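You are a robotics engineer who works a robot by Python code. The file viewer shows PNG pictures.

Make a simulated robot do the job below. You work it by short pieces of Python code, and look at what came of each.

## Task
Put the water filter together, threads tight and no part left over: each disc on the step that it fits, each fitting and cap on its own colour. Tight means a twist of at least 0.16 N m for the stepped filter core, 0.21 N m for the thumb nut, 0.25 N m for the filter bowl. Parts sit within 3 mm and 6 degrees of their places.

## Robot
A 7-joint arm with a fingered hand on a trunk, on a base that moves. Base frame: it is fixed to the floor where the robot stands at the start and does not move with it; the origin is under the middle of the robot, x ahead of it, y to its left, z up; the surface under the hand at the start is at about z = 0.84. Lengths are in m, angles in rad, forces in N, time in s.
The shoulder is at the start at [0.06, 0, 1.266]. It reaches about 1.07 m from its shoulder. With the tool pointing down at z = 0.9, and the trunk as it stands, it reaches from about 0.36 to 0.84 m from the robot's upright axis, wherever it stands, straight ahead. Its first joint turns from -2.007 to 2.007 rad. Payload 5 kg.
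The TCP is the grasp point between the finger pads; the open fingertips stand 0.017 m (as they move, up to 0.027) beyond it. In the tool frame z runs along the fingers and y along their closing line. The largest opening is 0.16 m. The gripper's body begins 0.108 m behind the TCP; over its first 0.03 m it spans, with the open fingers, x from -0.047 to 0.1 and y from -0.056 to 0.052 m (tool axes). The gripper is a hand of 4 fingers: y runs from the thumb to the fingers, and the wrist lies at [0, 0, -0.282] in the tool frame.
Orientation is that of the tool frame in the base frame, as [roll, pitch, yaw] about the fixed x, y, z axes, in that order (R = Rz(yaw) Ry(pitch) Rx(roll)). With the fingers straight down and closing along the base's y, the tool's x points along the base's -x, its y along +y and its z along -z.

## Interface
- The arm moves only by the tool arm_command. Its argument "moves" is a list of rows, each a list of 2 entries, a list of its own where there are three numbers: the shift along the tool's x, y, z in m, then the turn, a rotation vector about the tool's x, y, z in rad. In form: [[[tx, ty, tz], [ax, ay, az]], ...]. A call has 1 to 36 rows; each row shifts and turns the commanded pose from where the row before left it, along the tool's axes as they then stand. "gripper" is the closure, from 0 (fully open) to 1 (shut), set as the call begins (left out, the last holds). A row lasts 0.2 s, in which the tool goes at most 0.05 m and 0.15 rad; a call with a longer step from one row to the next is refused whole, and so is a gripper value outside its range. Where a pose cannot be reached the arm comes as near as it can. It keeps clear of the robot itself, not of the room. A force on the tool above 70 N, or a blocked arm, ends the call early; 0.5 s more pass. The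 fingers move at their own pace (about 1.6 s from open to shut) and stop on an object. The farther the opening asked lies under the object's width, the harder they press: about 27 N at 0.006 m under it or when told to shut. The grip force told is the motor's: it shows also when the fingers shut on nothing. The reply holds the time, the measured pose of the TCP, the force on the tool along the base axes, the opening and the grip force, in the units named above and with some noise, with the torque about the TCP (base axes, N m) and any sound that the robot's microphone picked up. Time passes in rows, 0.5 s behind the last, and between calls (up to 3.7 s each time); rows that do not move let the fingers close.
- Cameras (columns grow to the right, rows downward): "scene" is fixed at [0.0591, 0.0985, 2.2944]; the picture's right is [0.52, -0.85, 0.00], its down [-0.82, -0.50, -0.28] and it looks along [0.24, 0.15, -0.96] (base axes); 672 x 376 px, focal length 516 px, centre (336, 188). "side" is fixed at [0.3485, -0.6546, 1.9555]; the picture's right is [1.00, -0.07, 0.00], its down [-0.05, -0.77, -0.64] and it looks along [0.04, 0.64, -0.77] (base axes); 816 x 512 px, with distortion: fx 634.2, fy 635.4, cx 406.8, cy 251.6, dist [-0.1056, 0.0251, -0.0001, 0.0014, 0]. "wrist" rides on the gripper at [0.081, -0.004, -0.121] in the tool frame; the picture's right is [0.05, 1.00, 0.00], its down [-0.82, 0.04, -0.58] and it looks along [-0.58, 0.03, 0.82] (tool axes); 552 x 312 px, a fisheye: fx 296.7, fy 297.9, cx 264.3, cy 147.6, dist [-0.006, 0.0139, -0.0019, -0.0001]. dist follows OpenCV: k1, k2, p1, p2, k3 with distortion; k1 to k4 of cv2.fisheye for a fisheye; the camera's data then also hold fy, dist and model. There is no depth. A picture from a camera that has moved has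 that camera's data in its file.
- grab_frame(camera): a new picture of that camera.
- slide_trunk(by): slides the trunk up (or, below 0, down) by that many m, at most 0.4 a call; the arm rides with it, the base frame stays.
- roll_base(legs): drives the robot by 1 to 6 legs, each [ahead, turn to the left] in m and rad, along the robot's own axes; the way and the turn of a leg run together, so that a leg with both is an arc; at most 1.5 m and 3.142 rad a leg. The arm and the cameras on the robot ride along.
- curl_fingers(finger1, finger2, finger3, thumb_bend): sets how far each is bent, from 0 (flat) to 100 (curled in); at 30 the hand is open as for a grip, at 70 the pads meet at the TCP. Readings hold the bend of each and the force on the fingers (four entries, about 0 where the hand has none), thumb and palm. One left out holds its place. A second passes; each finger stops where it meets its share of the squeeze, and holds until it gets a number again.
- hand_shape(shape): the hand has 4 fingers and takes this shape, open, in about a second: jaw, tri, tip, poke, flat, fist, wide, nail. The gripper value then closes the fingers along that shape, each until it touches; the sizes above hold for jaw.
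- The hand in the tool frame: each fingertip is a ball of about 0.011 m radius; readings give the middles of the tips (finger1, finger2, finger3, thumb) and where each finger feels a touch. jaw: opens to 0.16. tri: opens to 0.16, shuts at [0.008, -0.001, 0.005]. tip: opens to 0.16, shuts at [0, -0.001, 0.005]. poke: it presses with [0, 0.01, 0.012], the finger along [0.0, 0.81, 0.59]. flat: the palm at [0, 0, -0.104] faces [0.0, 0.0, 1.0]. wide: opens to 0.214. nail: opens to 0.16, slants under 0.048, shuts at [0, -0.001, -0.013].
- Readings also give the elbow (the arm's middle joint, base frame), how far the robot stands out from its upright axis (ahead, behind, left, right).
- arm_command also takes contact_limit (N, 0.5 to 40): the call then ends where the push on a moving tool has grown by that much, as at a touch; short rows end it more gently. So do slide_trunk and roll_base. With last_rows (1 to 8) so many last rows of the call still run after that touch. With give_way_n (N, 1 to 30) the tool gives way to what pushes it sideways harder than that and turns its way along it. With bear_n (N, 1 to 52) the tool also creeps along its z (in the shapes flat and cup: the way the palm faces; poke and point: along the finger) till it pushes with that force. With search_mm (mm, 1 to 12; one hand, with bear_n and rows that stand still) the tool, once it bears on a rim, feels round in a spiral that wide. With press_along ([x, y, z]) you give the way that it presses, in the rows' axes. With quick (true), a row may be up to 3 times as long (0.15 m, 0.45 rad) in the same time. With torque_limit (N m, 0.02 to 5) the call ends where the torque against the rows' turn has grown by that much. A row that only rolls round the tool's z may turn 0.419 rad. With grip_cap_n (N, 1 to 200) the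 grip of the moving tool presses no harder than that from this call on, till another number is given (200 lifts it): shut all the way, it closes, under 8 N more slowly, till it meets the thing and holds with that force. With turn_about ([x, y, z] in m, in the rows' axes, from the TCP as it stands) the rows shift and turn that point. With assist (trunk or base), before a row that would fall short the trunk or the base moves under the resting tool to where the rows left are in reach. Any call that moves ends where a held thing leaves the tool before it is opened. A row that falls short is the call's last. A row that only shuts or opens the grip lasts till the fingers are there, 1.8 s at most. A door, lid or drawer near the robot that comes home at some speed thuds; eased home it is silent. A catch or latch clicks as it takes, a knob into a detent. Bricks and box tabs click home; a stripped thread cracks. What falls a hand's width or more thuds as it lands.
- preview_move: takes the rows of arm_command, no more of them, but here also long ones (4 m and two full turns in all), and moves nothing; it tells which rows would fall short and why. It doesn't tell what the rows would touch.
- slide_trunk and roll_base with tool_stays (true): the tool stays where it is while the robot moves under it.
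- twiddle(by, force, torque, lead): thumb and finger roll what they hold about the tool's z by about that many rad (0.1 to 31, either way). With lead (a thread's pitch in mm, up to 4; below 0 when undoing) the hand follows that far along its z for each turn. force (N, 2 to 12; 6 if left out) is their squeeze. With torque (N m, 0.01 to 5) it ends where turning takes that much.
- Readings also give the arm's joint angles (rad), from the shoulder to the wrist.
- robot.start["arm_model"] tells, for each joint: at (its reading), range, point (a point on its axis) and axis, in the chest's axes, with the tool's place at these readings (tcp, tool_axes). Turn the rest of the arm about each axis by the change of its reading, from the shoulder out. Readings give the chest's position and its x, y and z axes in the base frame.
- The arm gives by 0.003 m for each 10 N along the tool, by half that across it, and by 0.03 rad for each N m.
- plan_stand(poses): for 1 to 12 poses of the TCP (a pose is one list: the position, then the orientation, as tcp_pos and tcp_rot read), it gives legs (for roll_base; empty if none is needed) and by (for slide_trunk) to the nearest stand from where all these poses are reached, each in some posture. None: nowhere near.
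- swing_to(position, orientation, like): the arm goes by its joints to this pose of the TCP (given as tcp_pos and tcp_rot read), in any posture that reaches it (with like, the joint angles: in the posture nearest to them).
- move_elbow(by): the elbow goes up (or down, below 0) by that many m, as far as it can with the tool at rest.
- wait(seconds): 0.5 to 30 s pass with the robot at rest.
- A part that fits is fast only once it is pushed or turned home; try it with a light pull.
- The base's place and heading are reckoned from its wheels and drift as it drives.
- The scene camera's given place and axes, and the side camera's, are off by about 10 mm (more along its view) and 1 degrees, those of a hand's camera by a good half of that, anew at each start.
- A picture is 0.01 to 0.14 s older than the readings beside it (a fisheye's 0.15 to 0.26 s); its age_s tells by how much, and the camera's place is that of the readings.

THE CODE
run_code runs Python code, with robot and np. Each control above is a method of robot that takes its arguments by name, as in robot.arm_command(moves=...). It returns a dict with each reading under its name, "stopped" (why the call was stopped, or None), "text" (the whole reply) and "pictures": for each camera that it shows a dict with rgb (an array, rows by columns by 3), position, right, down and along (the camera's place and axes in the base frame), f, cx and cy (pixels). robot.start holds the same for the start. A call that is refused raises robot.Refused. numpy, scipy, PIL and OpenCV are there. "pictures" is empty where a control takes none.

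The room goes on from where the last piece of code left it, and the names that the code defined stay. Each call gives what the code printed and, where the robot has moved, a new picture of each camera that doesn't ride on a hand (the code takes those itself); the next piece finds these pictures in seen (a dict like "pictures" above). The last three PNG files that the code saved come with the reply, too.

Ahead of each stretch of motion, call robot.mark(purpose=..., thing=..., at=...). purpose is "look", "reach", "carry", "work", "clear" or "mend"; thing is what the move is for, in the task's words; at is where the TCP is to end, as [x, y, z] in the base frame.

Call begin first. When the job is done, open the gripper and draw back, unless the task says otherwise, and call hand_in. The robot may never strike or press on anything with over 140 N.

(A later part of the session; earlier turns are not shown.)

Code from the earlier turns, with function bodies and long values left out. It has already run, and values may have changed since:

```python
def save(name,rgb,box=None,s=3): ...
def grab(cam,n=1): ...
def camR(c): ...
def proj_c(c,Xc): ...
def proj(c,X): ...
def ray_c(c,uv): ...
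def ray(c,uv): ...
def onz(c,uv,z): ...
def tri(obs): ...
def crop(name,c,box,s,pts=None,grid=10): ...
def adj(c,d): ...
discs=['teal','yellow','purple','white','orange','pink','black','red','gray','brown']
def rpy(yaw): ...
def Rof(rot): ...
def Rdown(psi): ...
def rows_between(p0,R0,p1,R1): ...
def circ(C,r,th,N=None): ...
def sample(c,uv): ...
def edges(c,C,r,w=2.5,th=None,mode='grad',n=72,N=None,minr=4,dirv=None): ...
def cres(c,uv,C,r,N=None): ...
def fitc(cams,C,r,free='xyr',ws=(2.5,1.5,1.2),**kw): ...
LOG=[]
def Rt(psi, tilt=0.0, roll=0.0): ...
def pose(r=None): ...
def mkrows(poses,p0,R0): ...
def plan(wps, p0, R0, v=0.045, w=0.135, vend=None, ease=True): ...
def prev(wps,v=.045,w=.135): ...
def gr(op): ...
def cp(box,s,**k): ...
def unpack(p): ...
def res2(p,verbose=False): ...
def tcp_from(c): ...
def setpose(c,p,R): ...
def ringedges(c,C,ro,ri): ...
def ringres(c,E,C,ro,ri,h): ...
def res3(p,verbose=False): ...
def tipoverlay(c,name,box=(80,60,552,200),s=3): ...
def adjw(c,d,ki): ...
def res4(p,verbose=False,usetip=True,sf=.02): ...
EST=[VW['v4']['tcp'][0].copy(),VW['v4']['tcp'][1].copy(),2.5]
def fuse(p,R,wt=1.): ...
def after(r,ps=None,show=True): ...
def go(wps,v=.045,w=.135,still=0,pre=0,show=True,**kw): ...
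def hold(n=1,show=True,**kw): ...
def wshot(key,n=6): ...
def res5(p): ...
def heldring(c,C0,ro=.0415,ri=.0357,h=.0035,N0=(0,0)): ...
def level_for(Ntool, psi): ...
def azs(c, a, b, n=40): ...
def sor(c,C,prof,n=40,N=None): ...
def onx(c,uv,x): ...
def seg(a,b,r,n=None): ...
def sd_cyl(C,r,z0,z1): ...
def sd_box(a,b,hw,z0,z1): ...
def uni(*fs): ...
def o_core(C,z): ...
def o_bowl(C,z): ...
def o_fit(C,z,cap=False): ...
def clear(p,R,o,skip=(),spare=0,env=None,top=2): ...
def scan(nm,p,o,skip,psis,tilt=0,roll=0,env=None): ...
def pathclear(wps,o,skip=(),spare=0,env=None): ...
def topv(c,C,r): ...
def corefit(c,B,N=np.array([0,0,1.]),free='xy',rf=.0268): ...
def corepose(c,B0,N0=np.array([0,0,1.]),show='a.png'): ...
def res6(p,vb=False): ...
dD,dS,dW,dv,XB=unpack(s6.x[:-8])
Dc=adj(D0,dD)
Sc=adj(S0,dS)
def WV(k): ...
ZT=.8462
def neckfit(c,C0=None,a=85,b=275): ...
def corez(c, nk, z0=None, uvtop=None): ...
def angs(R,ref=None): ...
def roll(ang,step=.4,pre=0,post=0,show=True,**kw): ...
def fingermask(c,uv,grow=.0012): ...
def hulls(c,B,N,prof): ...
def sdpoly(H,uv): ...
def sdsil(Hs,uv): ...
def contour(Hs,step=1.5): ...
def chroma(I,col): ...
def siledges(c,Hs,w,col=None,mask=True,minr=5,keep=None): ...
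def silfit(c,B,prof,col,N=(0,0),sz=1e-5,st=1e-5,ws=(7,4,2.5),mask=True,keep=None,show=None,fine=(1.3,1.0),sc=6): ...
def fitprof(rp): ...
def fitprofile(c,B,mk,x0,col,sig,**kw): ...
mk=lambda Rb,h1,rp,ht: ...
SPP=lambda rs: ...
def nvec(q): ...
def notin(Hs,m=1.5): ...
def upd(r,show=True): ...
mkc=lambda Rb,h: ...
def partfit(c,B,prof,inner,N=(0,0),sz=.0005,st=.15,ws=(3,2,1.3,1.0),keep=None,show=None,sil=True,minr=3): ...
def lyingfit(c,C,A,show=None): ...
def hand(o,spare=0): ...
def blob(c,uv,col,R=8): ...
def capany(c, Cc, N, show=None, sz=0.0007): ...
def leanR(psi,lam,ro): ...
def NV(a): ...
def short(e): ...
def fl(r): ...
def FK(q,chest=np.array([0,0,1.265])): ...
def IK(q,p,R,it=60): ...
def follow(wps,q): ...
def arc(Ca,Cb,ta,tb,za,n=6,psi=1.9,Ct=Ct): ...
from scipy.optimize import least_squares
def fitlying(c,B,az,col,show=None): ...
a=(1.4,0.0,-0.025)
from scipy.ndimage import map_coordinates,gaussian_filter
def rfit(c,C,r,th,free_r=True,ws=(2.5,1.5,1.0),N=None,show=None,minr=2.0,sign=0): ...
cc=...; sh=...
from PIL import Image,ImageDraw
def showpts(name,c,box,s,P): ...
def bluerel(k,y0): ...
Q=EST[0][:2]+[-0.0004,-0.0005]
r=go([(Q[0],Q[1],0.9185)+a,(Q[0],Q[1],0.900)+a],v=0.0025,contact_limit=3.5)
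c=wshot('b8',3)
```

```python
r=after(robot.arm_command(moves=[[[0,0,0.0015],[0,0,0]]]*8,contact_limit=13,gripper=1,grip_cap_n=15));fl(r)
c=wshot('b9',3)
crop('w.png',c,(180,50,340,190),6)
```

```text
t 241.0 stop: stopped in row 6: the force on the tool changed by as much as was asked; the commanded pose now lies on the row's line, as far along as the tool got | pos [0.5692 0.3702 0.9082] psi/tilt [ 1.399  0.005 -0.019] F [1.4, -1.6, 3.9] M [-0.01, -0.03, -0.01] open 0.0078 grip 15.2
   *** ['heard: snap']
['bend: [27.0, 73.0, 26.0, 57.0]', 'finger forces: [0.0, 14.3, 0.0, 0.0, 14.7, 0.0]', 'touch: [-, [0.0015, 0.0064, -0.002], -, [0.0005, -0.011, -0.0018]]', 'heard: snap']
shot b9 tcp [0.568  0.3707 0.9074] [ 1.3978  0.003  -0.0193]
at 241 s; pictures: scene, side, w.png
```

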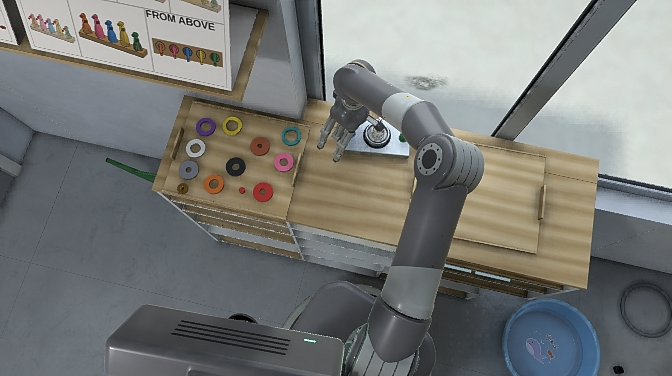

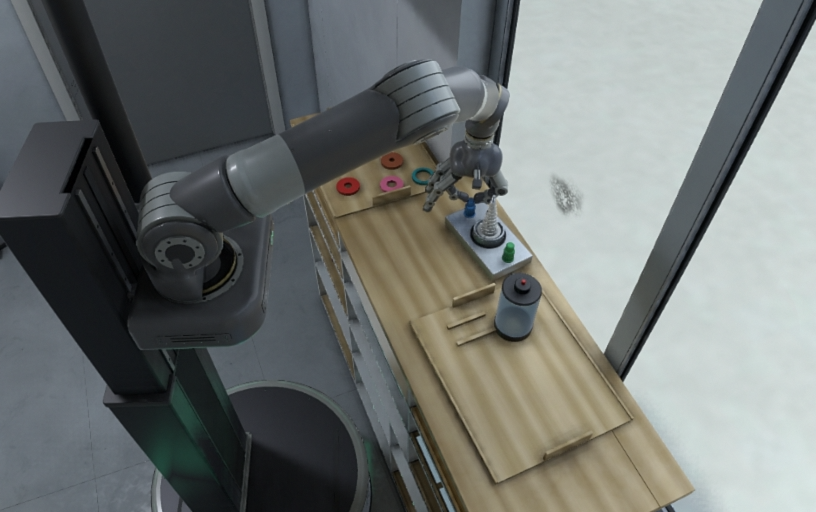

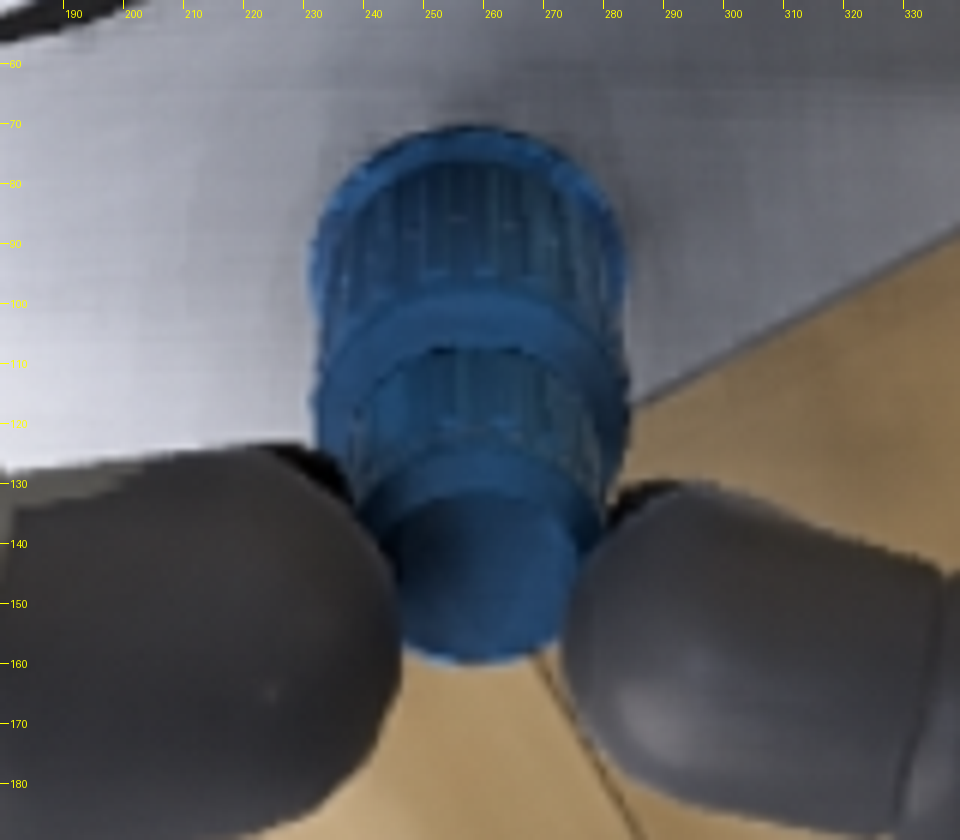

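```python
for i,e in enumerate(LOG):
    if e['opening']>0.035: print(i,e['clock'],e.get('shape'),e['opening'],e['grasp_force'],e['fingertips'][1],e['fingertips'][3],e['bend'],[l for l in e['text'].split('\n') if l.startswith('touch')],e['tcp_pos'][2])
print(gr(.06),gr(.048))
s=grab('side',6);t=grab('scene',6)
S=dict(Dc,rgb=s['rgb']);T=dict(Sc,rgb=t['rgb'])
crop('b.png',T,(150,90,320,225),6)
```

```text
0 0.9 tip 0.16 0.0 [-0.0005, 0.0897, 0.0069] [-0.0001, -0.0932, 0.0045] [4.0, 30.0, 4.0, 25.0] [] 1.0807
1 2.4 tip 0.0911 0.1 [-0.0001, 0.0494, 0.0061] [0.0005, -0.0622, 0.0048] [4.0, 51.0, 4.0, 44.0] [] 1.0501
2 4.3 tip 0.0997 0.1 [0.0004, 0.0596, 0.0063] [0.0001, -0.0631, 0.0055] [2.0, 45.0, 2.0, 45.0] [] 1.0551
3 5.8 tip 0.0997 0.2 [0.0004, 0.0596, 0.0063] [0.0001, -0.0631, 0.0055] [2.0, 45.0, 2.0, 45.0] [] 0.9441
4 6.8 tip 0.0997 0.1 [0.0004, 0.0596, 0.0063] [0.0001, -0.0631, 0.0055] [2.0, 45.0, 2.0, 45.0] [] 0.8996
5 9.7 tip 0.0997 0.1 [-0.0007, 0.0605, 0.0061] [0.0001, -0.0631, 0.0055] [2.0, 45.0, 2.0, 45.0] ['touch: [-, [-0.0023, 0.0642, 0.018], -, -]'] 0.8634
6 10.3 tip 0.0993 0.1 [-0.0007, 0.0605, 0.0061] [0.0001, -0.0631, 0.0055] [2.0, 45.0, 2.0, 45.0] ['touch: [-, [-0.0005, 0.0646, 0.0176], -, -]'] 0.863
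7 11.6 tip 0.0913 0.1 [-0.0005, 0.0542, 0.0058] [0.0003, -0.0618, 0.0039] [2.0, 48.0, 2.0, 47.0] ['touch: [-, [-0.0014, 0.0557, 0.0175], -, -]'] 0.8637
8 15.1 tip 0.0616 9.8 [0.0001, 0.0354, 0.0059] [-0.0008, -0.0481, 0.0037] [21.0, 57.0, 21.0, 52.0] ['touch: [-, [-0.0027, 0.0346, 0.017], -, [0.0002, -0.0467, 0.0135]]'] 0.8658
9 16.4 tip 0.0561 9.9 [-0.0001, 0.0324, 0.006] [0.0002, -0.046, 0.0033] [27.0, 59.0, 27.0, 53.0] ['touch: [-, [-0.0038, 0.0319, 0.017], -, [0.004, -0.0504, 0.0172]]'] 0.879
10 20.5 tip 0.0561 9.9 [-0.0001, 0.0324, 0.006] [0.0002, -0.046, 0.0033] [27.0, 59.0, 27.0, 53.0] ['touch: [-, [-0.005, 0.0314, 0.0171], -, [0.0037, -0.0514, 0.0173]]'] 0.9249
11 22.6 tip 0.0561 10.3 [-0.0001, 0.0324, 0.006] [0.0002, -0.046, 0.0033] [27.0, 59.0, 27.0, 53.0] ['touch: [-, [-0.0055, 0.0304, 0.0174], -, [0.0025, -0.0493, 0.0178]]'] 0.9052
12 24.8 tip 0.0853 0.1 [0.0009, 0.0534, 0.007] [-0.0001, -0.0554, 0.0043] [1.0, 49.0, 1.0, 49.0] [] 0.9392
13 26.7 tip 0.04 0.1 [0.0005, 0.0302, 0.0059] [-0.0006, -0.0331, 0.0044] [4.0, 60.0, 4.0, 60.0] [] 1.0393
14 28.9 tip 0.04 0.0 [0.0005, 0.0302, 0.0059] [-0.0006, -0.0331, 0.0044] [1.0, 60.0, 1.0, 60.0] [] 0.9238
38 100.6 tip 0.0398 0.1 [0.0005, 0.0297, 0.0061] [-0.0002, -0.0339, 0.0045] [4.0, 60.0, 1.0, 60.0] [] 0.9481
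39 104.8 tip 0.0397 0.1 [0.0006, 0.0311, 0.0068] [-0.0002, -0.0339, 0.0045] [2.0, 60.0, 1.0, 60.0] [] 0.8702
47 117.9 tip 0.0414 0.0 [0.0005, 0.0307, 0.0063] [0.0003, -0.0323, 0.0039] [3.0, 60.0, 2.0, 60.0] [] 0.8962
48 121.2 tip 0.0417 0.1 [0.0005, 0.0307, 0.0063] [0.0003, -0.0323, 0.0039] [2.0, 60.0, 2.0, 60.0] [] 0.87
58 141.7 nail 0.1592 0.1 [-0.001, 0.0863, 0.0084] [-0.0002, -0.0882, 0.0066] [3.0, 32.0, 3.0, 31.0] [] 0.9389
64 155.0 fingers 0.0998 3.9 [-0.0002, 0.0151, -0.0127] [0.0, -0.0212, -0.0144] [31.0, 73.0, 30.0, 57.0] ['touch: [-, [0.0, 0.0071, -0.01], -, [0.0032, -0.0106, -0.0105]]'] 0.8828
65 157.3 fingers 0.0754 1.8 [-0.0006, 0.0122, -0.0132] [0.0001, -0.0204, -0.0142] [44.0, 73.0, 43.0, 54.0] ['touch: [-, [0.0014, 0.0046, -0.0078], -, [0.0004, -0.0105, -0.0074]]'] 0.8939
66 158.5 fingers 0.09 1.9 [-0.0006, 0.0122, -0.0132] [0.0001, -0.0204, -0.0142] [36.0, 74.0, 35.0, 54.0] ['touch: [-, [0.0021, 0.0055, -0.0075], -, [0.0014, -0.0124, -0.007]]'] 0.895
67 160.2 fingers 0.1028 5.9 [-0.0006, 0.0122, -0.0132] [0.0001, -0.0204, -0.0142] [29.0, 73.0, 28.0, 57.0] ['touch: [-, [0.0041, 0.0063, -0.0039], [-0.0363, 0.0921, 0.0099], [0.0027, -0.0118, -0.0023]]'] 0.8629
68 162.2 fingers 0.1147 2.5 [-0.0006, 0.0122, -0.0132] [0.0001, -0.0204, -0.0142] [17.0, 73.0, 6.0, 57.0] ['touch: [-, [0.004, 0.0056, -0.0037], -, [0.0024, -0.0104, -0.0033]]'] 0.8601
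69 164.5 fingers 0.119 2.5 [-0.0006, 0.0122, -0.0132] [0.0001, -0.0204, -0.0142] [14.0, 73.0, 3.0, 57.0] ['touch: [-, [0.003, 0.0054, -0.0045], -, [0.0029, -0.011, -0.0027]]'] 0.8576
0.625 0.7
at 241 s; pictures: b.png
```

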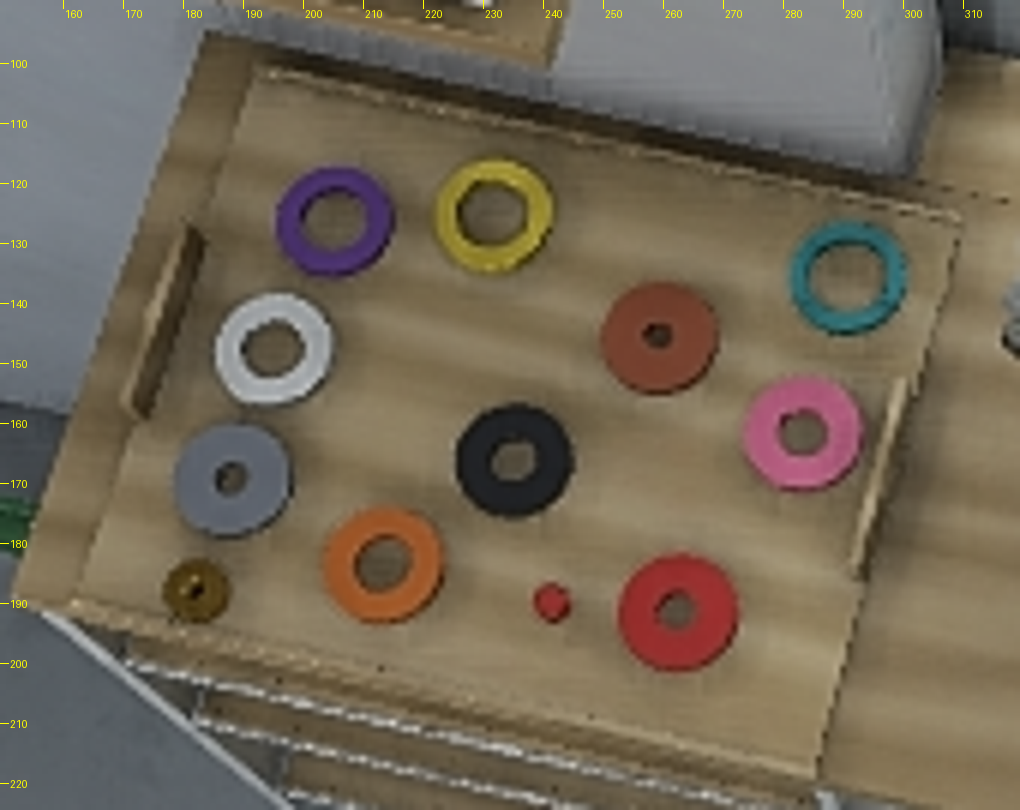

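```python
hand.__code__=hand.__code__.replace(co_consts=tuple(0.2 if (isinstance(v,float) and v==0.05) else v for v in hand.__code__.co_consts))
Hm=hand(0.064,0)
for k,v in Hm.items(): print(k,v.shape,np.round(v.min(0),3),np.round(v.max(0),3))
print(discs)
order=['teal','yellow','purple','white','orange','pink','black','red','gray','brown']
for i,nm in enumerate(order):
    for tl in ([0,0.17] if i<3 else [0]):
        scan(nm,np.r_[XB[nm][:2],ZT+0.004],0.064,('floor',)+tuple(order[:i+1]),np.arange(-0.4,2.7,.2),tl,-0.04)
```

```text
f2 (21, 4) [ 0.     0.041 -0.1    0.011] [ 0.     0.076 -0.012  0.015]
th (24, 4) [ 0.    -0.08  -0.11   0.012] [ 0.    -0.04  -0.014  0.017]
f1 (22, 4) [ 0.03   0.045 -0.1    0.012] [ 0.03   0.122 -0.012  0.015]
f3 (22, 4) [-0.03   0.045 -0.1    0.012] [-0.03   0.122 -0.012  0.015]
palm (96, 4) [-0.029 -0.035 -0.15   0.02 ] [ 0.029  0.032 -0.124  0.02 ]
box (14, 4) [-0.052 -0.012 -0.17   0.013] [-0.052  0.012 -0.13   0.013]
cam (8, 4) [ 0.04  -0.004 -0.125  0.009] [ 0.083 -0.004 -0.123  0.02 ]
wrist (15, 4) [ 0.     0.    -0.282  0.045] [ 0.    0.   -0.16  0.06]
['teal', 'yellow', 'purple', 'white', 'orange', 'pink', 'black', 'red', 'gray', 'brown']
-- teal tilt 0
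-0.4:-47.8 f3-wall/-29.9; -0.2:-31.8 f3-wall/-18.8; 0.0:-12.3 f3-wall/-4.8; 0.2:1.8 box-wall/-5.2; 0.4:0.9 f1-brown/-15.7; 0.6:-1.9 f1-brown/-15.7; 0.8:-1 f1-brown/-15.7; 1.0:-1.9 f3-brown/-15.7; 1.2:-2.8 palm-wall/-15.7; 1.4:-2.7 palm-wall/-15.7; 1.6:-13.5 th-wall/-15.7; 1.8:-26.3 th-wall/-26.3; 2.0:-31.7 th-wall/-31.7; 2.2:-28.5 th-wall/-28.5; 2.4:-22.2 th-wall/-22.2; 2.6:-12.9 th-wall/-12.9
-- teal tilt 0.17
-0.4:-45.4 f3-wall/-29.2; -0.2:-29 f3-wall/-17.6; 0.0:-9.2 f3-wall/-3; 0.2:11.5 f1-brown/-7; 0.4:-3.4 f1-brown/-17; 0.6:-7.2 f1-brown/-17; 0.8:-4.1 f1-brown/-15.3; 1.0:2.9 f3-brown/-14; 1.2:2.9 f3-brown/-14; 1.4:3.9 f2-pink/-17; 1.6:-8.5 th-wall/-17; 1.8:-21.2 th-wall/-21.2; 2.0:-32.6 th-wall/-32.6; 2.2:-31.2 th-wall/-31.2; 2.4:-26.5 th-wall/-26.5; 2.6:-29.6 wrist-wall/-29.6
-- yellow tilt 0
-0.4:-41.2 f3-wall/-23.3; -0.2:-25.2 f3-wall/-12.2; 0.0:-5.7 f3-wall/-11.6; 0.2:2.4 f2-purple/-15.7; 0.4:-0.2 f2-purple/-15.7; 0.6:-1 f2-purple/-10.1; 0.8:-1.9 f1-white/-15.7; 1.0:-1.9 f1-white/-15.7; 1.2:-6 th-wall/-6.4; 1.4:-15.3 th-wall/-15.3; 1.6:-21.7 th-wall/-21.7; 1.8:-25.1 th-wall/-25.1; 2.0:-25.1 th-wall/-25.1; 2.2:-21.9 th-wall/-21.9; 2.4:-15.5 th-wall/-15.5; 2.6:-6.3 cam-wall/-15.7
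-- yellow tilt 0.17
-0.4:-38.7 f3-wall/-22.6; -0.2:-22.3 f3-wall/-11; 0.0:-2.6 f3-wall/-12; 0.2:1 f2-purple/-17; 0.4:-0.9 f2-purple/-17; 0.6:-3.6 f1-white/-10.1; 0.8:-7.2 f1-white/-14; 1.0:-7.2 f1-white/-14; 1.2:-0.1 th-wall/-5.5; 1.4:-10.9 th-wall/-11.3; 1.6:-19 th-wall/-19; 1.8:-24.1 th-wall/-24.1; 2.0:-26 th-wall/-26; 2.2:-24.6 th-wall/-24.6; 2.4:-19.9 th-wall/-19.9; 2.6:-25.4 wrist-wall/-25.4
-- purple tilt 0
-0.4:-20.3 f3-wall/-2.4; -0.2:-4.3 f3-wall/8.7; 0.0:15.2 f3-wall/14.9; 0.2:16.5 f2-LH2/3.8; 0.4:3.1 f2-LH2/-1.1; 0.6:-10.2 f2-LH2/-10.2; 0.8:-8.9 f2-LH2/-16.3; 1.0:-11.5 f1-LH2/-2.9; 1.2:-3.9 f1-LH2/-6.9; 1.4:-3.4 f3-LH2/-15.3; 1.6:-13.1 f3-LH2/-10.7; 1.8:-4.2 f2-white/-5.3; 2.0:-4.2 th-wall/-12.2; 2.2:-1.9 f3-gray/-11.4; 2.4:3.4 f1-black/-1.8; 2.6:0.2 f1-black/11.2
-- purple tilt 0.17
-0.4:-17.8 f3-wall/-1.7; -0.2:-1.4 f3-wall/10; 0.0:18.3 f3-wall/9.8; 0.2:11.7 f2-LH2/2; 0.4:-1.9 f2-LH2/-3.3; 0.6:-12 f2-LH2/-12.3; 0.8:-7 f2-LH2/-16.3; 1.0:-15.6 f1-LH2/-3.2; 1.2:-2.1 f1-LH2/-7.7; 1.4:-7.2 f1-gray/-15.9; 1.6:-9.9 f3-LH2/-10.2; 1.8:-4.3 f2-white/-5.1; 2.0:-5.1 th-wall/-12.4; 2.2:-3.6 th-wall/-10.6; 2.4:-0.9 f1-black/-1; 2.6:-4.5 wrist-wall/-4.5
-- white tilt 0
-0.4:-8 f2-LH2/-8; -0.2:-15.9 f2-LH2/-15.9; 0.0:-15.2 f2-LH2/-15.2; 0.2:-16.1 f2-LH2/-16.1; 0.4:-15.4 f2-LH2/-15.4; 0.6:-15.2 f2-LH2/-15.2; 0.8:-17.5 f2-LH2/-17.5; 1.0:-12.5 f2-LH2/-12.5; 1.2:-1.7 f2-LH2/-1.7; 1.4:-0.6 f2-gray/-6.6; 1.6:-6.2 f1-nut/-9.8; 1.8:-5.7 f1-nut/-4.7; 2.0:-6 f3-nut/-5.8; 2.2:-6.2 f3-nut/-9.8; 2.4:-1.9 f1-orange/-11.5; 2.6:-5.7 th-LH2/-5.7
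-- orange tilt 0
-0.4:2.6 f1-gray/-15.7; -0.2:-0.6 f1-gray/-15.7; 0.0:2.9 f2-gray/-11.8; 0.2:-3.3 th-rcap/-15.7; 0.4:-6 th-rcap/-16.1; 0.6:1.5 th-rcap/-13.4; 0.8:-0.1 th-black/-8.9; 1.0:-4.7 th-black/-16.1; 1.2:-4.7 th-black/-6.3; 1.4:-4.7 th-black/-4.7; 1.6:-4.7 th-black/-4.7; 1.8:-0.1 th-black/-0.1; 2.0:12 th-black/12; 2.2:24.8 th-black/24.8; 2.4:21.1 th-gray/21.1; 2.6:7.7 th-gray/7.7
-- pink tilt 0
-0.4:-15.2 th-LH/-15.7; -0.2:-15.2 th-LH/-15.7; 0.0:-13.8 th-LH/-15.7; 0.2:-16 th-LH/-16; 0.4:-16.5 th-LH/-16.5; 0.6:-15.2 th-LH/-15.2; 0.8:-15.5 th-LH/-15.5; 1.0:-11.3 th-LH/-14.4; 1.2:-1.9 f1-red/-15.7; 1.4:-1.9 f1-red/-15.7; 1.6:-1.9 f3-red/-12.7; 1.8:-1.9 f3-red/-15.7; 2.0:-1.7 f3-red/-15.7; 2.2:9.1 f2-LH/-3.9; 2.4:-3.5 f2-LH/-3.5; 2.6:-14.5 f2-LH/-14.5
-- black tilt 0
-0.4:1.7 th-rcap/1.7; -0.2:0.5 th-red/0.5; 0.0:2.9 th-red/2.9; 0.2:-1.9 f1-gray/2.7; 0.4:-1.9 f1-gray/2.8; 0.6:-0.3 f1-gray/14.2; 0.8:-1.9 f3-gray/3.3; 1.0:-2.2 th-brown/-2.2; 1.2:-4.7 th-brown/-4.7; 1.4:-4.7 th-brown/-4.7; 1.6:-3.9 th-brown/-3.9; 1.8:4.6 th-brown/4.6; 2.0:12.7 f2-rcap/6; 2.2:2.9 f2-rcap/2.9; 2.4:0.1 f2-rcap/-10; 2.6:-1.9 f1-red/-15.7
-- red tilt 0
-0.4:4 f3-brown/11.8; -0.2:19.7 f2-rcap/19.7; 0.0:10.3 f2-rcap/10.3; 0.2:1.5 f2-rcap/1.5; 0.4:-2.4 f2-rcap/-2.4; 0.6:-1.6 f2-rcap/-1.6; 0.8:-3.7 th-LH/-3.7; 1.0:3.9 th-LH/3.9; 1.2:14 th-LH/14; 1.4:26.1 th-LH/26.1; 1.6:39.9 th-LH/39.9; 1.8:42.1 th-brown/42.1; 2.0:33.8 th-brown/33.8; 2.2:30.2 th-brown/30.2; 2.4:32 th-brown/32; 2.6:34.2 th-rcap/34.2
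-- gray tilt 0
-0.4:-11.4 f3-LH2/-9.3; -0.2:-17.3 f2-LH2/-17.3; 0.0:-11.1 f2-LH2/-11.1; 0.2:2.3 f2-LH2/2.3; 0.4:15.6 f2-LH2/12.7; 0.6:26.9 f2-LH2/20.6; 0.8:24.8 f2-nut/24.8; 1.0:16.9 f2-nut/16.9; 1.2:8.8 f2-nut/8.8; 1.4:0.3 f2-nut/0.3; 1.6:-6.3 f2-nut/-6.3; 1.8:-8.9 f2-nut/-8.9; 2.0:-8.9 f2-nut/-8.9; 2.2:-5.9 f2-nut/-5.9; 2.4:1.5 f2-nut/1.5; 2.6:-8.8 th-LH2/-8.8
-- brown tilt 0
-0.4:4.1 f3-wall/22; -0.2:20.2 f3-wall/33.1; 0.0:35.4 th-LH/35.4; 0.2:31.5 th-LH/31.5; 0.4:31.4 th-LH/31.4; 0.6:38.3 th-LH/38.3; 0.8:50.1 th-LH/50.1; 1.0:51 palm-wall/51; 1.2:31.4 f1-rcap/36.7; 1.4:9.1 f1-rcap/26.6; 1.6:2.1 f1-rcap/23.6; 1.8:17.8 f3-rcap/20.3; 2.0:1.6 f3-rcap/20.2; 2.2:10.5 f3-rcap/23.4; 2.4:29.3 f1-LH/29.8; 2.6:12.2 f1-LH/28.7
at 241 s; pictures: none, as the robot has not moved
```

```python
for i in list(range(14,20))+list(range(52,64)):
    e=LOG[i];print(i,e['clock'],e.get('shape'),e['opening'],e['grasp_force'],e['fingertips'][1],e['fingertips'][3],[l for l in e['text'].split('\n') if l.startswith('touch')],e['tcp_pos'][2])
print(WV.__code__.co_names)
SH=globals()[WV.__code__.co_names[1]] if False else None
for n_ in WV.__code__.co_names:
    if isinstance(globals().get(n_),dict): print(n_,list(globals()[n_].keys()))
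```

```text
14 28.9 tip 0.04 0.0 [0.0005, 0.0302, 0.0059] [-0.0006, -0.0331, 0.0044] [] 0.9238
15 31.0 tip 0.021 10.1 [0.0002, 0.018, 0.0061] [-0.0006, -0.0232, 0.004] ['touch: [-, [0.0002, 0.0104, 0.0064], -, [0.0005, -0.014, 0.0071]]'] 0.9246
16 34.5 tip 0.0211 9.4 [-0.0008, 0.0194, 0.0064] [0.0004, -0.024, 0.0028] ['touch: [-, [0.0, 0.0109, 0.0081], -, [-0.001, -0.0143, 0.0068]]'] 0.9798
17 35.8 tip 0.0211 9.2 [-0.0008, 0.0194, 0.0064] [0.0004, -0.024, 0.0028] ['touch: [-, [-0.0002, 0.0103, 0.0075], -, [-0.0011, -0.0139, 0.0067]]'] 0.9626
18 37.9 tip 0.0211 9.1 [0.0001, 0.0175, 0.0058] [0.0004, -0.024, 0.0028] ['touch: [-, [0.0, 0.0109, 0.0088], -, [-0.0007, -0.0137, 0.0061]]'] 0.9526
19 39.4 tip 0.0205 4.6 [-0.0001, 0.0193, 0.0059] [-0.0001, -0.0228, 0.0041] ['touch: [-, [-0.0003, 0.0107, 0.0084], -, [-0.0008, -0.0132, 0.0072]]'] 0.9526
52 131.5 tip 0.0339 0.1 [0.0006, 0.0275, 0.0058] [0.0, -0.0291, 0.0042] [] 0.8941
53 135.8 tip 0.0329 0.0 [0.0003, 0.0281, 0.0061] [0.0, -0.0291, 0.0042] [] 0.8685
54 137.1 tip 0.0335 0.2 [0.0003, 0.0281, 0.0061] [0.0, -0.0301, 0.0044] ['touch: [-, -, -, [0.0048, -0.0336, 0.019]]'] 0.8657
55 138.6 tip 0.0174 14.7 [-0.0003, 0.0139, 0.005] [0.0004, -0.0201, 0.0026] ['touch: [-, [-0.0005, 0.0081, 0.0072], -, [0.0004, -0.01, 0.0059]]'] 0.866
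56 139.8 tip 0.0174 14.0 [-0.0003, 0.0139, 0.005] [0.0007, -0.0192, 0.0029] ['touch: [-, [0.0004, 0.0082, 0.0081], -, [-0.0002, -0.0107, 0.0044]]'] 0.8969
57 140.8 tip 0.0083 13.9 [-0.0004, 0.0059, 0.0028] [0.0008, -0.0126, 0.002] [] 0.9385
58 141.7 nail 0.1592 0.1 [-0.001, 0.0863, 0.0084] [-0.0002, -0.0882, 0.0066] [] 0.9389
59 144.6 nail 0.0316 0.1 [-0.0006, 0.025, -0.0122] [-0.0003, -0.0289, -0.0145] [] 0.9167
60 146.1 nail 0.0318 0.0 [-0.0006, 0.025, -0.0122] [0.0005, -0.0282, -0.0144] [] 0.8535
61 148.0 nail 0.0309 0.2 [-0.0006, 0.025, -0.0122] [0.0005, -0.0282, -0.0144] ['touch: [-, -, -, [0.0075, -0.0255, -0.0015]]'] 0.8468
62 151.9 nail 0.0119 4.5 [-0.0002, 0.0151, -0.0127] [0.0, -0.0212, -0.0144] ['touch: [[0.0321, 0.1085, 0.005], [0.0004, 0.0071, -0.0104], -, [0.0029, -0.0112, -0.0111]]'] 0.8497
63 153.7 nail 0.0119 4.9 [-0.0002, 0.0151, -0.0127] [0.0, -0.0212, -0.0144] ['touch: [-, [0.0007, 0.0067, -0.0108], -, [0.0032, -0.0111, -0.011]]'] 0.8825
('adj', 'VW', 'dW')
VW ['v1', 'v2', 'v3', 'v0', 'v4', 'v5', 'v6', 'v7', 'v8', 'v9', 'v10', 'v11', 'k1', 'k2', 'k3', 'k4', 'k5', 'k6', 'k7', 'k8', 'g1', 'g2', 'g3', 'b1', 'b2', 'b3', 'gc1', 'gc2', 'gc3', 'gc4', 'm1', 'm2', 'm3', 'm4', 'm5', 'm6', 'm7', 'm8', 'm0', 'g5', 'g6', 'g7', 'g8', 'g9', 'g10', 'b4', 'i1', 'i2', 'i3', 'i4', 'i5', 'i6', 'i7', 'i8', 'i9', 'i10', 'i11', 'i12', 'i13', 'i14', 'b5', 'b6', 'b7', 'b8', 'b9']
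at 241 s; pictures: none, as the robot has not moved
```

```python
crop('a.png',WV('gc2'),(150,70,380,200),5)
crop('b.png',WV('v8'),(90,30,440,230),3)
crop('c.png',WV('v0'),(0,0,552,312),2)
```

```text
at 241 s; pictures: a.png, b.png, c.png
```

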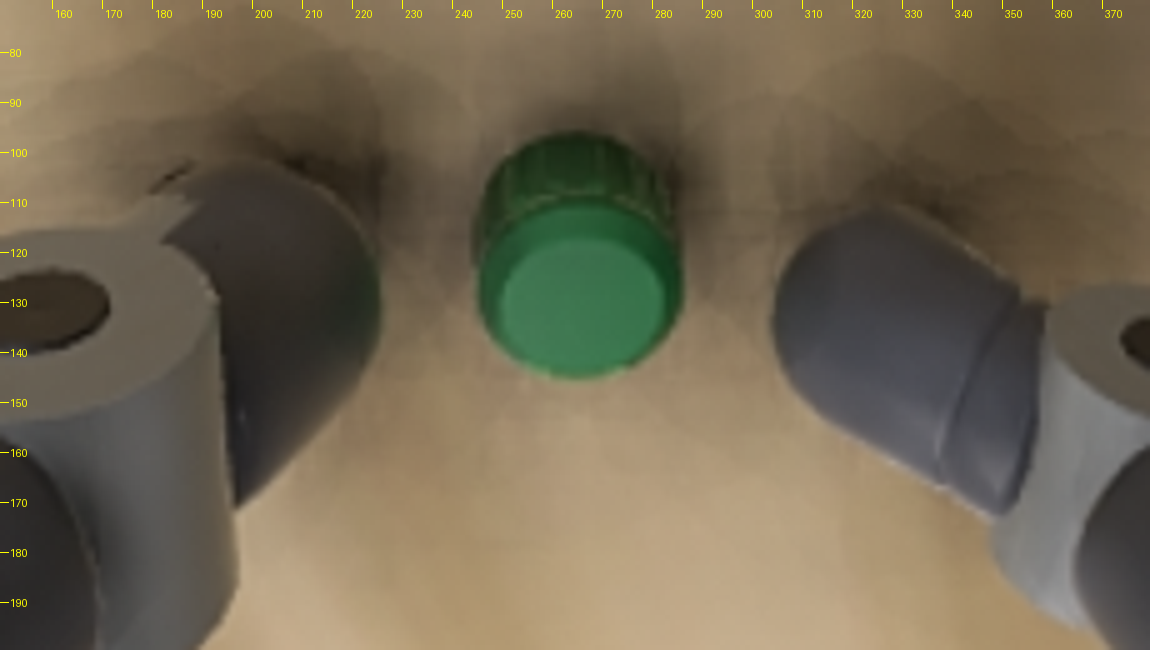

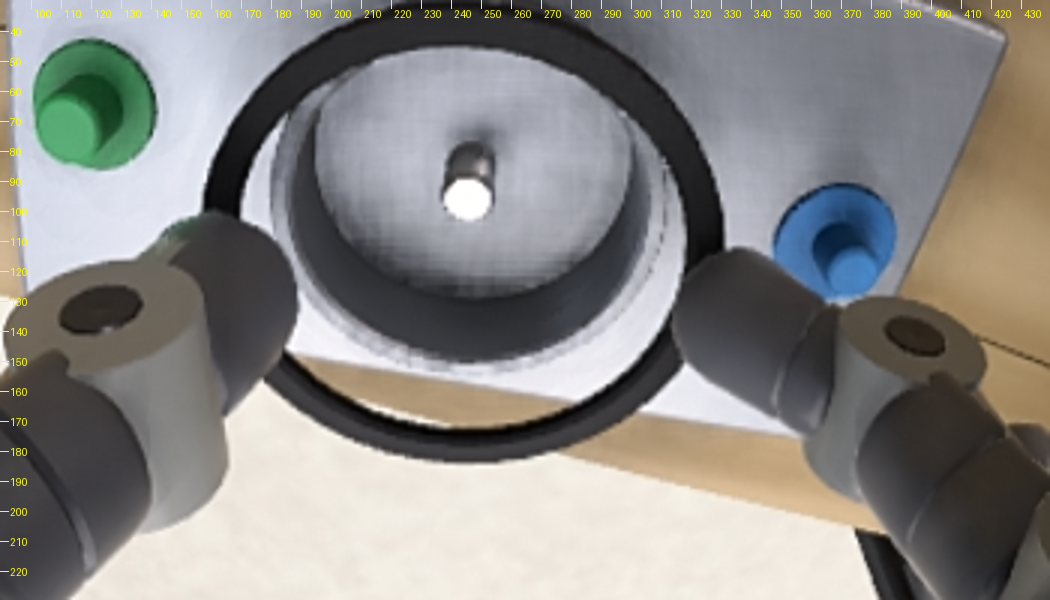

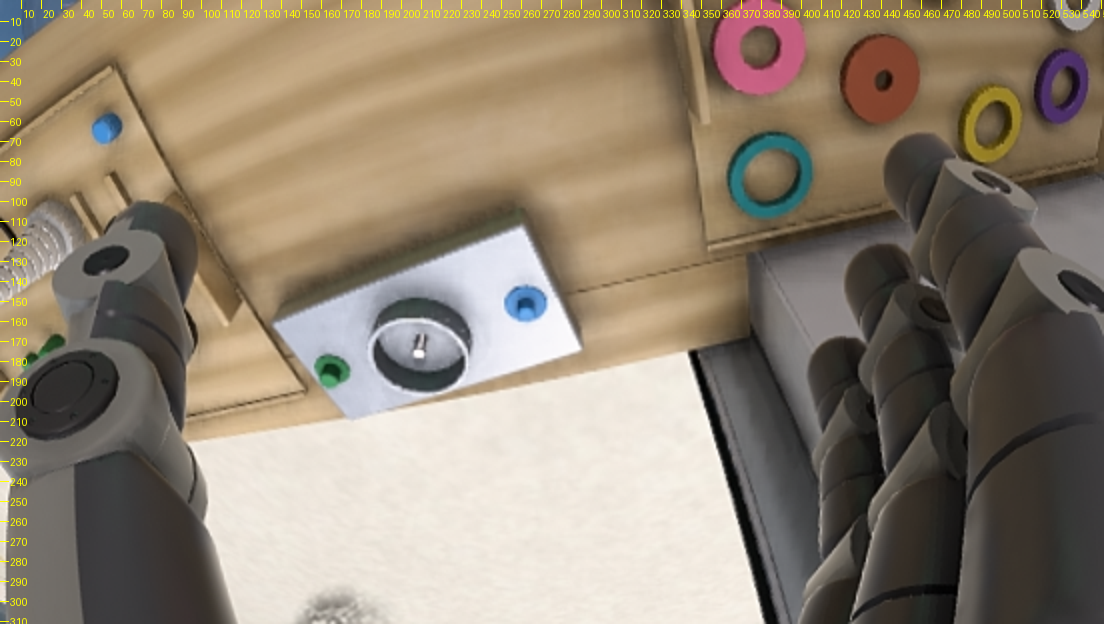

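```python
robot.mark(purpose='clear',thing='blue cap',at=[0.555,0.375,0.945])
a0=(1.4,0.0,-0.02)
r=go([(0.568,0.3707,0.925)+a0,(0.55,0.378,0.945)+a0],v=0.02,pre=1,gripper=gr(.022),grip_cap_n=15);fl(r)
c=wshot('b10',2);crop('a.png',c,(150,20,370,180),4)
TE=np.r_[XB['teal'][:2],ZT]
robot.mark(purpose='reach',thing='teal disc',at=[float(TE[0]),float(TE[1]),0.865])
w1=[(0.49,0.43,0.95,1.3,0.05,-0.03)]
print(pathclear(w1,0.056,('floor',)))
r=go(w1,gripper=gr(.053));print(r['opening'],r['fingertips'],r['bend'])
c=wshot('t0',2);crop('b.png',c,(0,0,552,312),2)
```

```text
t 243.7 stop: None | pos [0.5502 0.3781 0.9443] psi/tilt [ 1.406  0.004 -0.02 ] F [0.5, -0.6, -0.1] M [0.0, 0.0, 0.0] open 0.0215 grip 0.0
['bend: [2.0, 70.0, 3.0, 55.0]', 'finger forces: [0.0, 0.0, 0.0, 0.1, 0.0, 0.1]']
shot b10 tcp [0.5503 0.3781 0.9446] [ 1.4062  0.0041 -0.0198]
((38.9, 'th', 'bfit'), array([0.545, 0.383, 0.945]))
t 244.7 stop: None | pos [0.4912 0.4289 0.9499] psi/tilt [ 1.294  0.043 -0.028] F [0.3, 0.1, -0.1] M [0.0, 0.04, -0.01] open 0.0525 grip 0.2
0.0525 [[0.0303, 0.1237, -0.0151], [-0.0002, 0.0373, -0.0078], [-0.0303, 0.1213, -0.012], [-0.0004, -0.0389, -0.0094]] [2.0, 60.0, 3.0, 45.0]
shot t0 tcp [0.4903 0.429  0.9495] [ 1.293   0.0427 -0.0276]
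at 245 s; pictures: scene, side, a.png, b.png
```

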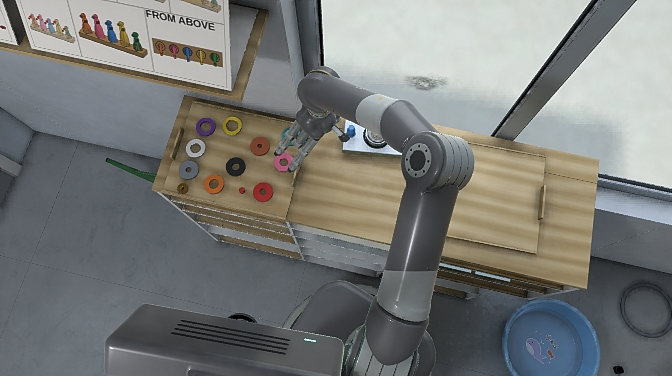

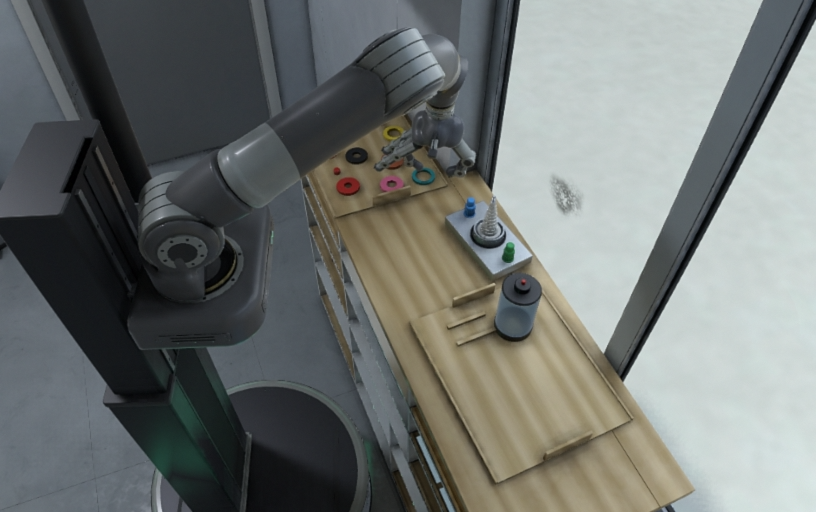

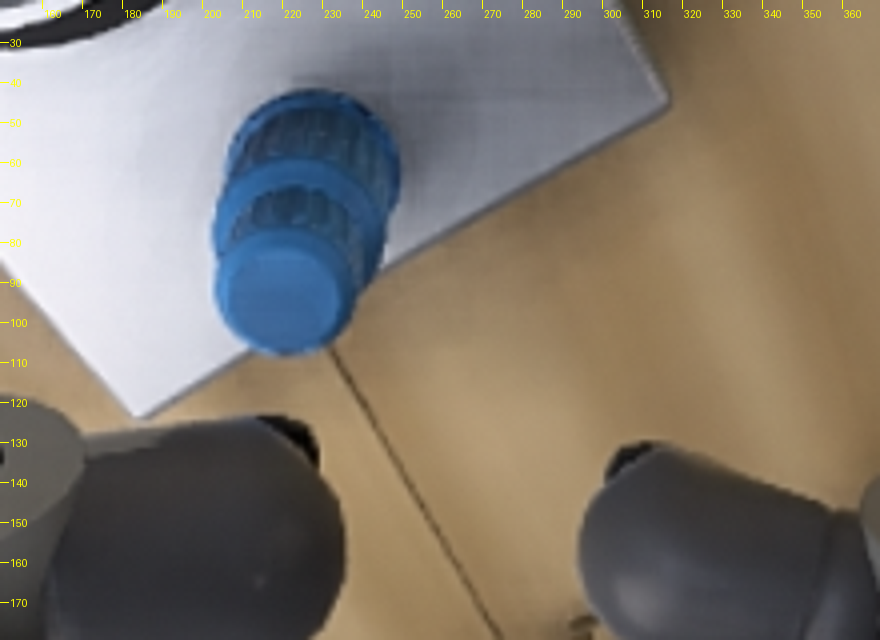

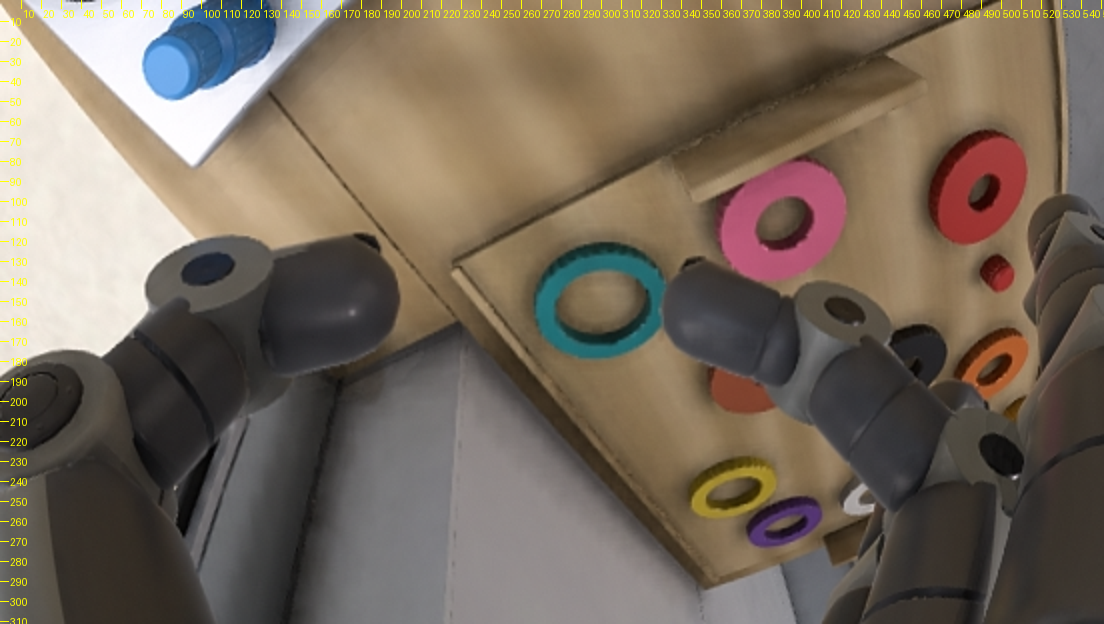

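```python
c=wshot('t0',8)
crop('a.png',c,(255,70,435,190),6)
for nm,h in [('teal',.0205),('pink',.013),('red',.010)]:
    C=np.r_[XB[nm][:2],0.8555];sh=[]
    o1=rfit(c,C,0.0285,np.r_[np.arange(100,261,6)],ws=(4,2.5,1.5,1),show=sh)
    i1=rfit(c,C,h,np.arange(-70,71,7),ws=(4,2.5,1.5,1),show=sh)
    print(nm,o1,i1)
SHAPE='tip'
for i,nm in enumerate(order):
    for tl in ([0,0.15] if i<3 else [0]):
        scan(nm,np.r_[XB[nm][:2],ZT+0.009+0.016],0.04,('floor',)+tuple(order[:i+1]),np.arange(0,2.7,.2),tl,-0.04)
SHAPE='nail'
```

```text
shot t0 tcp [0.4902 0.4288 0.9493] [ 1.2928  0.0426 -0.0276]
teal (array([0.4748, 0.5214, 0.8555, 0.0289]), 0.09, 24) (array([0.475 , 0.5211, 0.8555, 0.0208]), 0.09, 21)
pink (array([0.3927, 0.4948, 0.8555, 0.0294]), 0.11, 26) (array([0.3928, 0.495 , 0.8555, 0.0134]), 0.09, 21)
red (array([0.2819, 0.4977, 0.8555, 0.0291]), 0.1, 27) (array([0.2824, 0.4975, 0.8555, 0.0103]), 0.1, 21)
-- teal tilt 0
0.0:-12.3 f3-wall/-4.8; 0.2:1.8 box-wall/1.8; 0.4:1 box-wall/1; 0.6:-0.9 box-wall/-0.9; 0.8:-0.7 box-wall/-0.7; 1.0:-0.9 palm-wall/-0.9; 1.2:-2.8 palm-wall/-2.8; 1.4:-2.7 palm-wall/-2.7; 1.6:-12.3 th-wall/-12.3; 1.8:-15.6 th-wall/-15.6; 2.0:-15.6 th-wall/-15.6; 2.2:-13.1 th-wall/-13.1; 2.4:-8 th-wall/-8; 2.6:-2.8 palm-wall/-9.3
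-- teal tilt 0.15
0.0:-9.6 f3-wall/-3.1; 0.2:12.7 f3-wall/-0.1; 0.4:15.3 f1-brown/-2.5; 0.6:14.4 f1-brown/-2.5; 0.8:15.1 f1-brown/-2.5; 1.0:15.1 palm-wall/5.4; 1.2:10 palm-wall/0.7; 1.4:7.2 palm-wall/-2.5; 1.6:-5.3 th-wall/-5.3; 1.8:-14.8 th-wall/-14.8; 2.0:-16.4 th-wall/-16.4; 2.2:-15.4 th-wall/-15.4; 2.4:-20.2 wrist-wall/-20.2; 2.6:-27.6 wrist-wall/-27.6
-- yellow tilt 0
0.0:-5.7 f3-wall/1.8; 0.2:8.4 box-wall/2; 0.4:7.7 box-wall/2; 0.6:5.7 box-wall/2.1; 0.8:5.9 box-wall/2; 1.0:5.7 palm-wall/2; 1.2:3.8 palm-wall/3.1; 1.4:-1.1 th-wall/-1.1; 1.6:-6.3 th-wall/-6.3; 1.8:-9 th-wall/-9; 2.0:-9 th-wall/-9; 2.2:-6.4 th-wall/-6.4; 2.4:-1.3 th-wall/-1.3; 2.6:-6.3 cam-wall/-6.3
-- yellow tilt 0.15
0.0:-3 f3-wall/-2.5; 0.2:14.1 f2-purple/-2.5; 0.4:11.7 f2-purple/-2.5; 0.6:11.1 f2-purple/-0.3; 0.8:12.4 f2-purple/-2.5; 1.0:14.4 f1-white/-1.1; 1.2:11.4 th-wall/7.4; 1.4:2.7 th-wall/2.7; 1.6:-4 th-wall/-4; 1.8:-8.2 th-wall/-8.2; 2.0:-9.8 th-wall/-9.8; 2.2:-9.3 wrist-wall/-9.3; 2.4:-16.2 wrist-wall/-16.2; 2.6:-21.8 wrist-wall/-21.8
-- purple tilt 0
0.0:15.2 f3-wall/21.1; 0.2:20.8 f2-LH2/10; 0.4:13.8 f2-LH2/4.6; 0.6:10.2 f2-LH2/-4; 0.8:11.6 f2-LH2/-15.2; 1.0:-0.9 f1-LH2/-2.9; 1.2:1.1 f1-LH2/-2.9; 1.4:3.5 f3-LH2/-14.1; 1.6:-1.4 f3-LH2/-4.3; 1.8:3.8 f2-white/3.5; 2.0:5 f2-white/2; 2.2:7.9 f2-white/2; 2.4:12.2 f2-white/5.5; 2.6:14.6 cam-wall/14.6
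-- purple tilt 0.15
0.0:17.9 f3-wall/19.5; 0.2:18.5 f2-LH2/9.3; 0.4:12.2 f2-LH2/4; 0.6:9.9 f2-LH2/-4.6; 0.8:8.6 f1-LH2/-15.9; 1.0:-5.8 f1-LH2/-3.1; 1.2:-0.8 f1-LH2/-2.7; 1.4:5.3 f3-LH2/-14.1; 1.6:2.9 f3-LH2/-4; 1.8:3.8 f2-white/2.8; 2.0:4.8 f2-white/4.8; 2.2:7.5 f2-white/6.5; 2.4:4.7 wrist-wall/4.7; 2.6:-0.9 wrist-wall/-0.9
-- white tilt 0
0.0:1.3 f2-LH2/1.3; 0.2:-0.3 f2-LH2/-0.3; 0.4:-0.6 f2-LH2/-0.6; 0.6:0.2 f2-LH2/0.2; 0.8:2.4 f2-LH2/2.4; 1.0:6.3 f2-LH2/6.3; 1.2:10.1 f2-gray/8.7; 1.4:5.6 f2-gray/3.1; 1.6:2.5 f2-gray/2.2; 1.8:1 f2-gray/1; 2.0:1.2 f2-gray/1.2; 2.2:2.9 f2-gray/2.2; 2.4:6.2 f2-gray/2; 2.6:10.8 f2-gray/6.7
-- orange tilt 0
0.0:19.8 f2-gray/2; 0.2:14.2 f3-LH2/-2.3; 0.4:20 f1-nut/-2.3; 0.6:21.4 th-black/0.2; 0.8:16.3 th-black/-2; 1.0:12.6 th-black/-2.3; 1.2:10.6 th-black/-0.7; 1.4:10.7 th-black/10.7; 1.6:12.6 th-black/12.6; 1.8:16.4 th-black/16.4; 2.0:21.4 th-black/21.4; 2.2:27.3 th-black/27.3; 2.4:31.6 th-gray/31.6; 2.6:26.3 th-gray/26.3
-- pink tilt 0
0.0:-6.5 th-LH/-6.5; 0.2:-8.4 th-LH/-8.4; 0.4:-8.8 th-LH/-8.8; 0.6:-7.8 th-LH/-7.8; 0.8:-5.2 th-LH/-5.2; 1.0:-3.2 th-LH/-3.2; 1.2:0.5 th-LH/0.5; 1.4:6.9 th-LH/2; 1.6:14.5 th-LH/2; 1.8:19.1 f3-red/2; 2.0:19.1 f3-red/2; 2.2:16.3 f2-LH/3.2; 2.4:8.3 f2-LH/6.9; 2.6:1.9 f2-LH/1.9
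-- black tilt 0
0.0:26 f1-gray/17.3; 0.2:19.1 f1-gray/8.1; 0.4:19.1 f1-gray/8.2; 0.6:19.6 f1-gray/17.5; 0.8:19.1 f3-gray/8.5; 1.0:19.1 f3-gray/7.8; 1.2:23.3 th-brown/16.4; 1.4:23 th-brown/23; 1.6:24.7 th-brown/24.7; 1.8:28.3 th-brown/18.9; 2.0:26.4 f2-rcap/10; 2.2:22.1 f2-rcap/9.3; 2.4:20.3 f2-rcap/2; 2.6:19.1 f1-red/2
-- red tilt 0
0.0:18 f2-rcap/18; 0.2:13.8 f2-rcap/13.8; 0.4:11.7 f2-rcap/11.7; 0.6:12.3 f2-rcap/12.3; 0.8:15.4 f2-rcap/15.4; 1.0:20.4 f2-rcap/20.4; 1.2:26.3 f2-rcap/26.3; 1.4:32.2 f2-rcap/32.2; 1.6:38.3 f2-rcap/38.3; 1.8:44.3 f2-rcap/44.3; 2.0:50 f2-rcap/50; 2.2:45.8 th-rcap/45.8; 2.4:39.5 th-rcap/39.5; 2.6:33 th-rcap/33
-- gray tilt 0
0.0:3.1 f2-LH2/2.2; 0.2:8.6 f2-LH2/8.6; 0.4:16.7 f2-LH2/16.7; 0.6:25.6 f2-LH2/25.6; 0.8:22.9 f2-nut/22.9; 1.0:16.9 f2-nut/16.9; 1.2:11 f2-nut/11; 1.4:5.7 f2-nut/5.7; 1.6:1.6 f2-nut/1.6; 1.8:-0.5 f2-nut/-0.5; 2.0:-0.4 f2-nut/-0.4; 2.2:2.1 f2-nut/2.1; 2.4:6.4 f2-nut/6.4; 2.6:11.8 f2-nut/11.8
-- brown tilt 0
0.0:39.7 f3-wall/47.1; 0.2:53.7 box-wall/53.7; 0.4:53 box-wall/53; 0.6:51 box-wall/51; 0.8:51.3 box-wall/51.3; 1.0:51 palm-wall/51; 1.2:39.1 f1-rcap/37.9; 1.4:22.4 f1-rcap/28.1; 1.6:18.7 f1-rcap/29; 1.8:28.3 f3-rcap/36.4; 2.0:18.5 f3-rcap/28.5; 2.2:23.3 f3-rcap/28.5; 2.4:30.5 f1-LH/38.9; 2.6:14.2 f1-LH/29.2
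at 245 s; pictures: a.png
```

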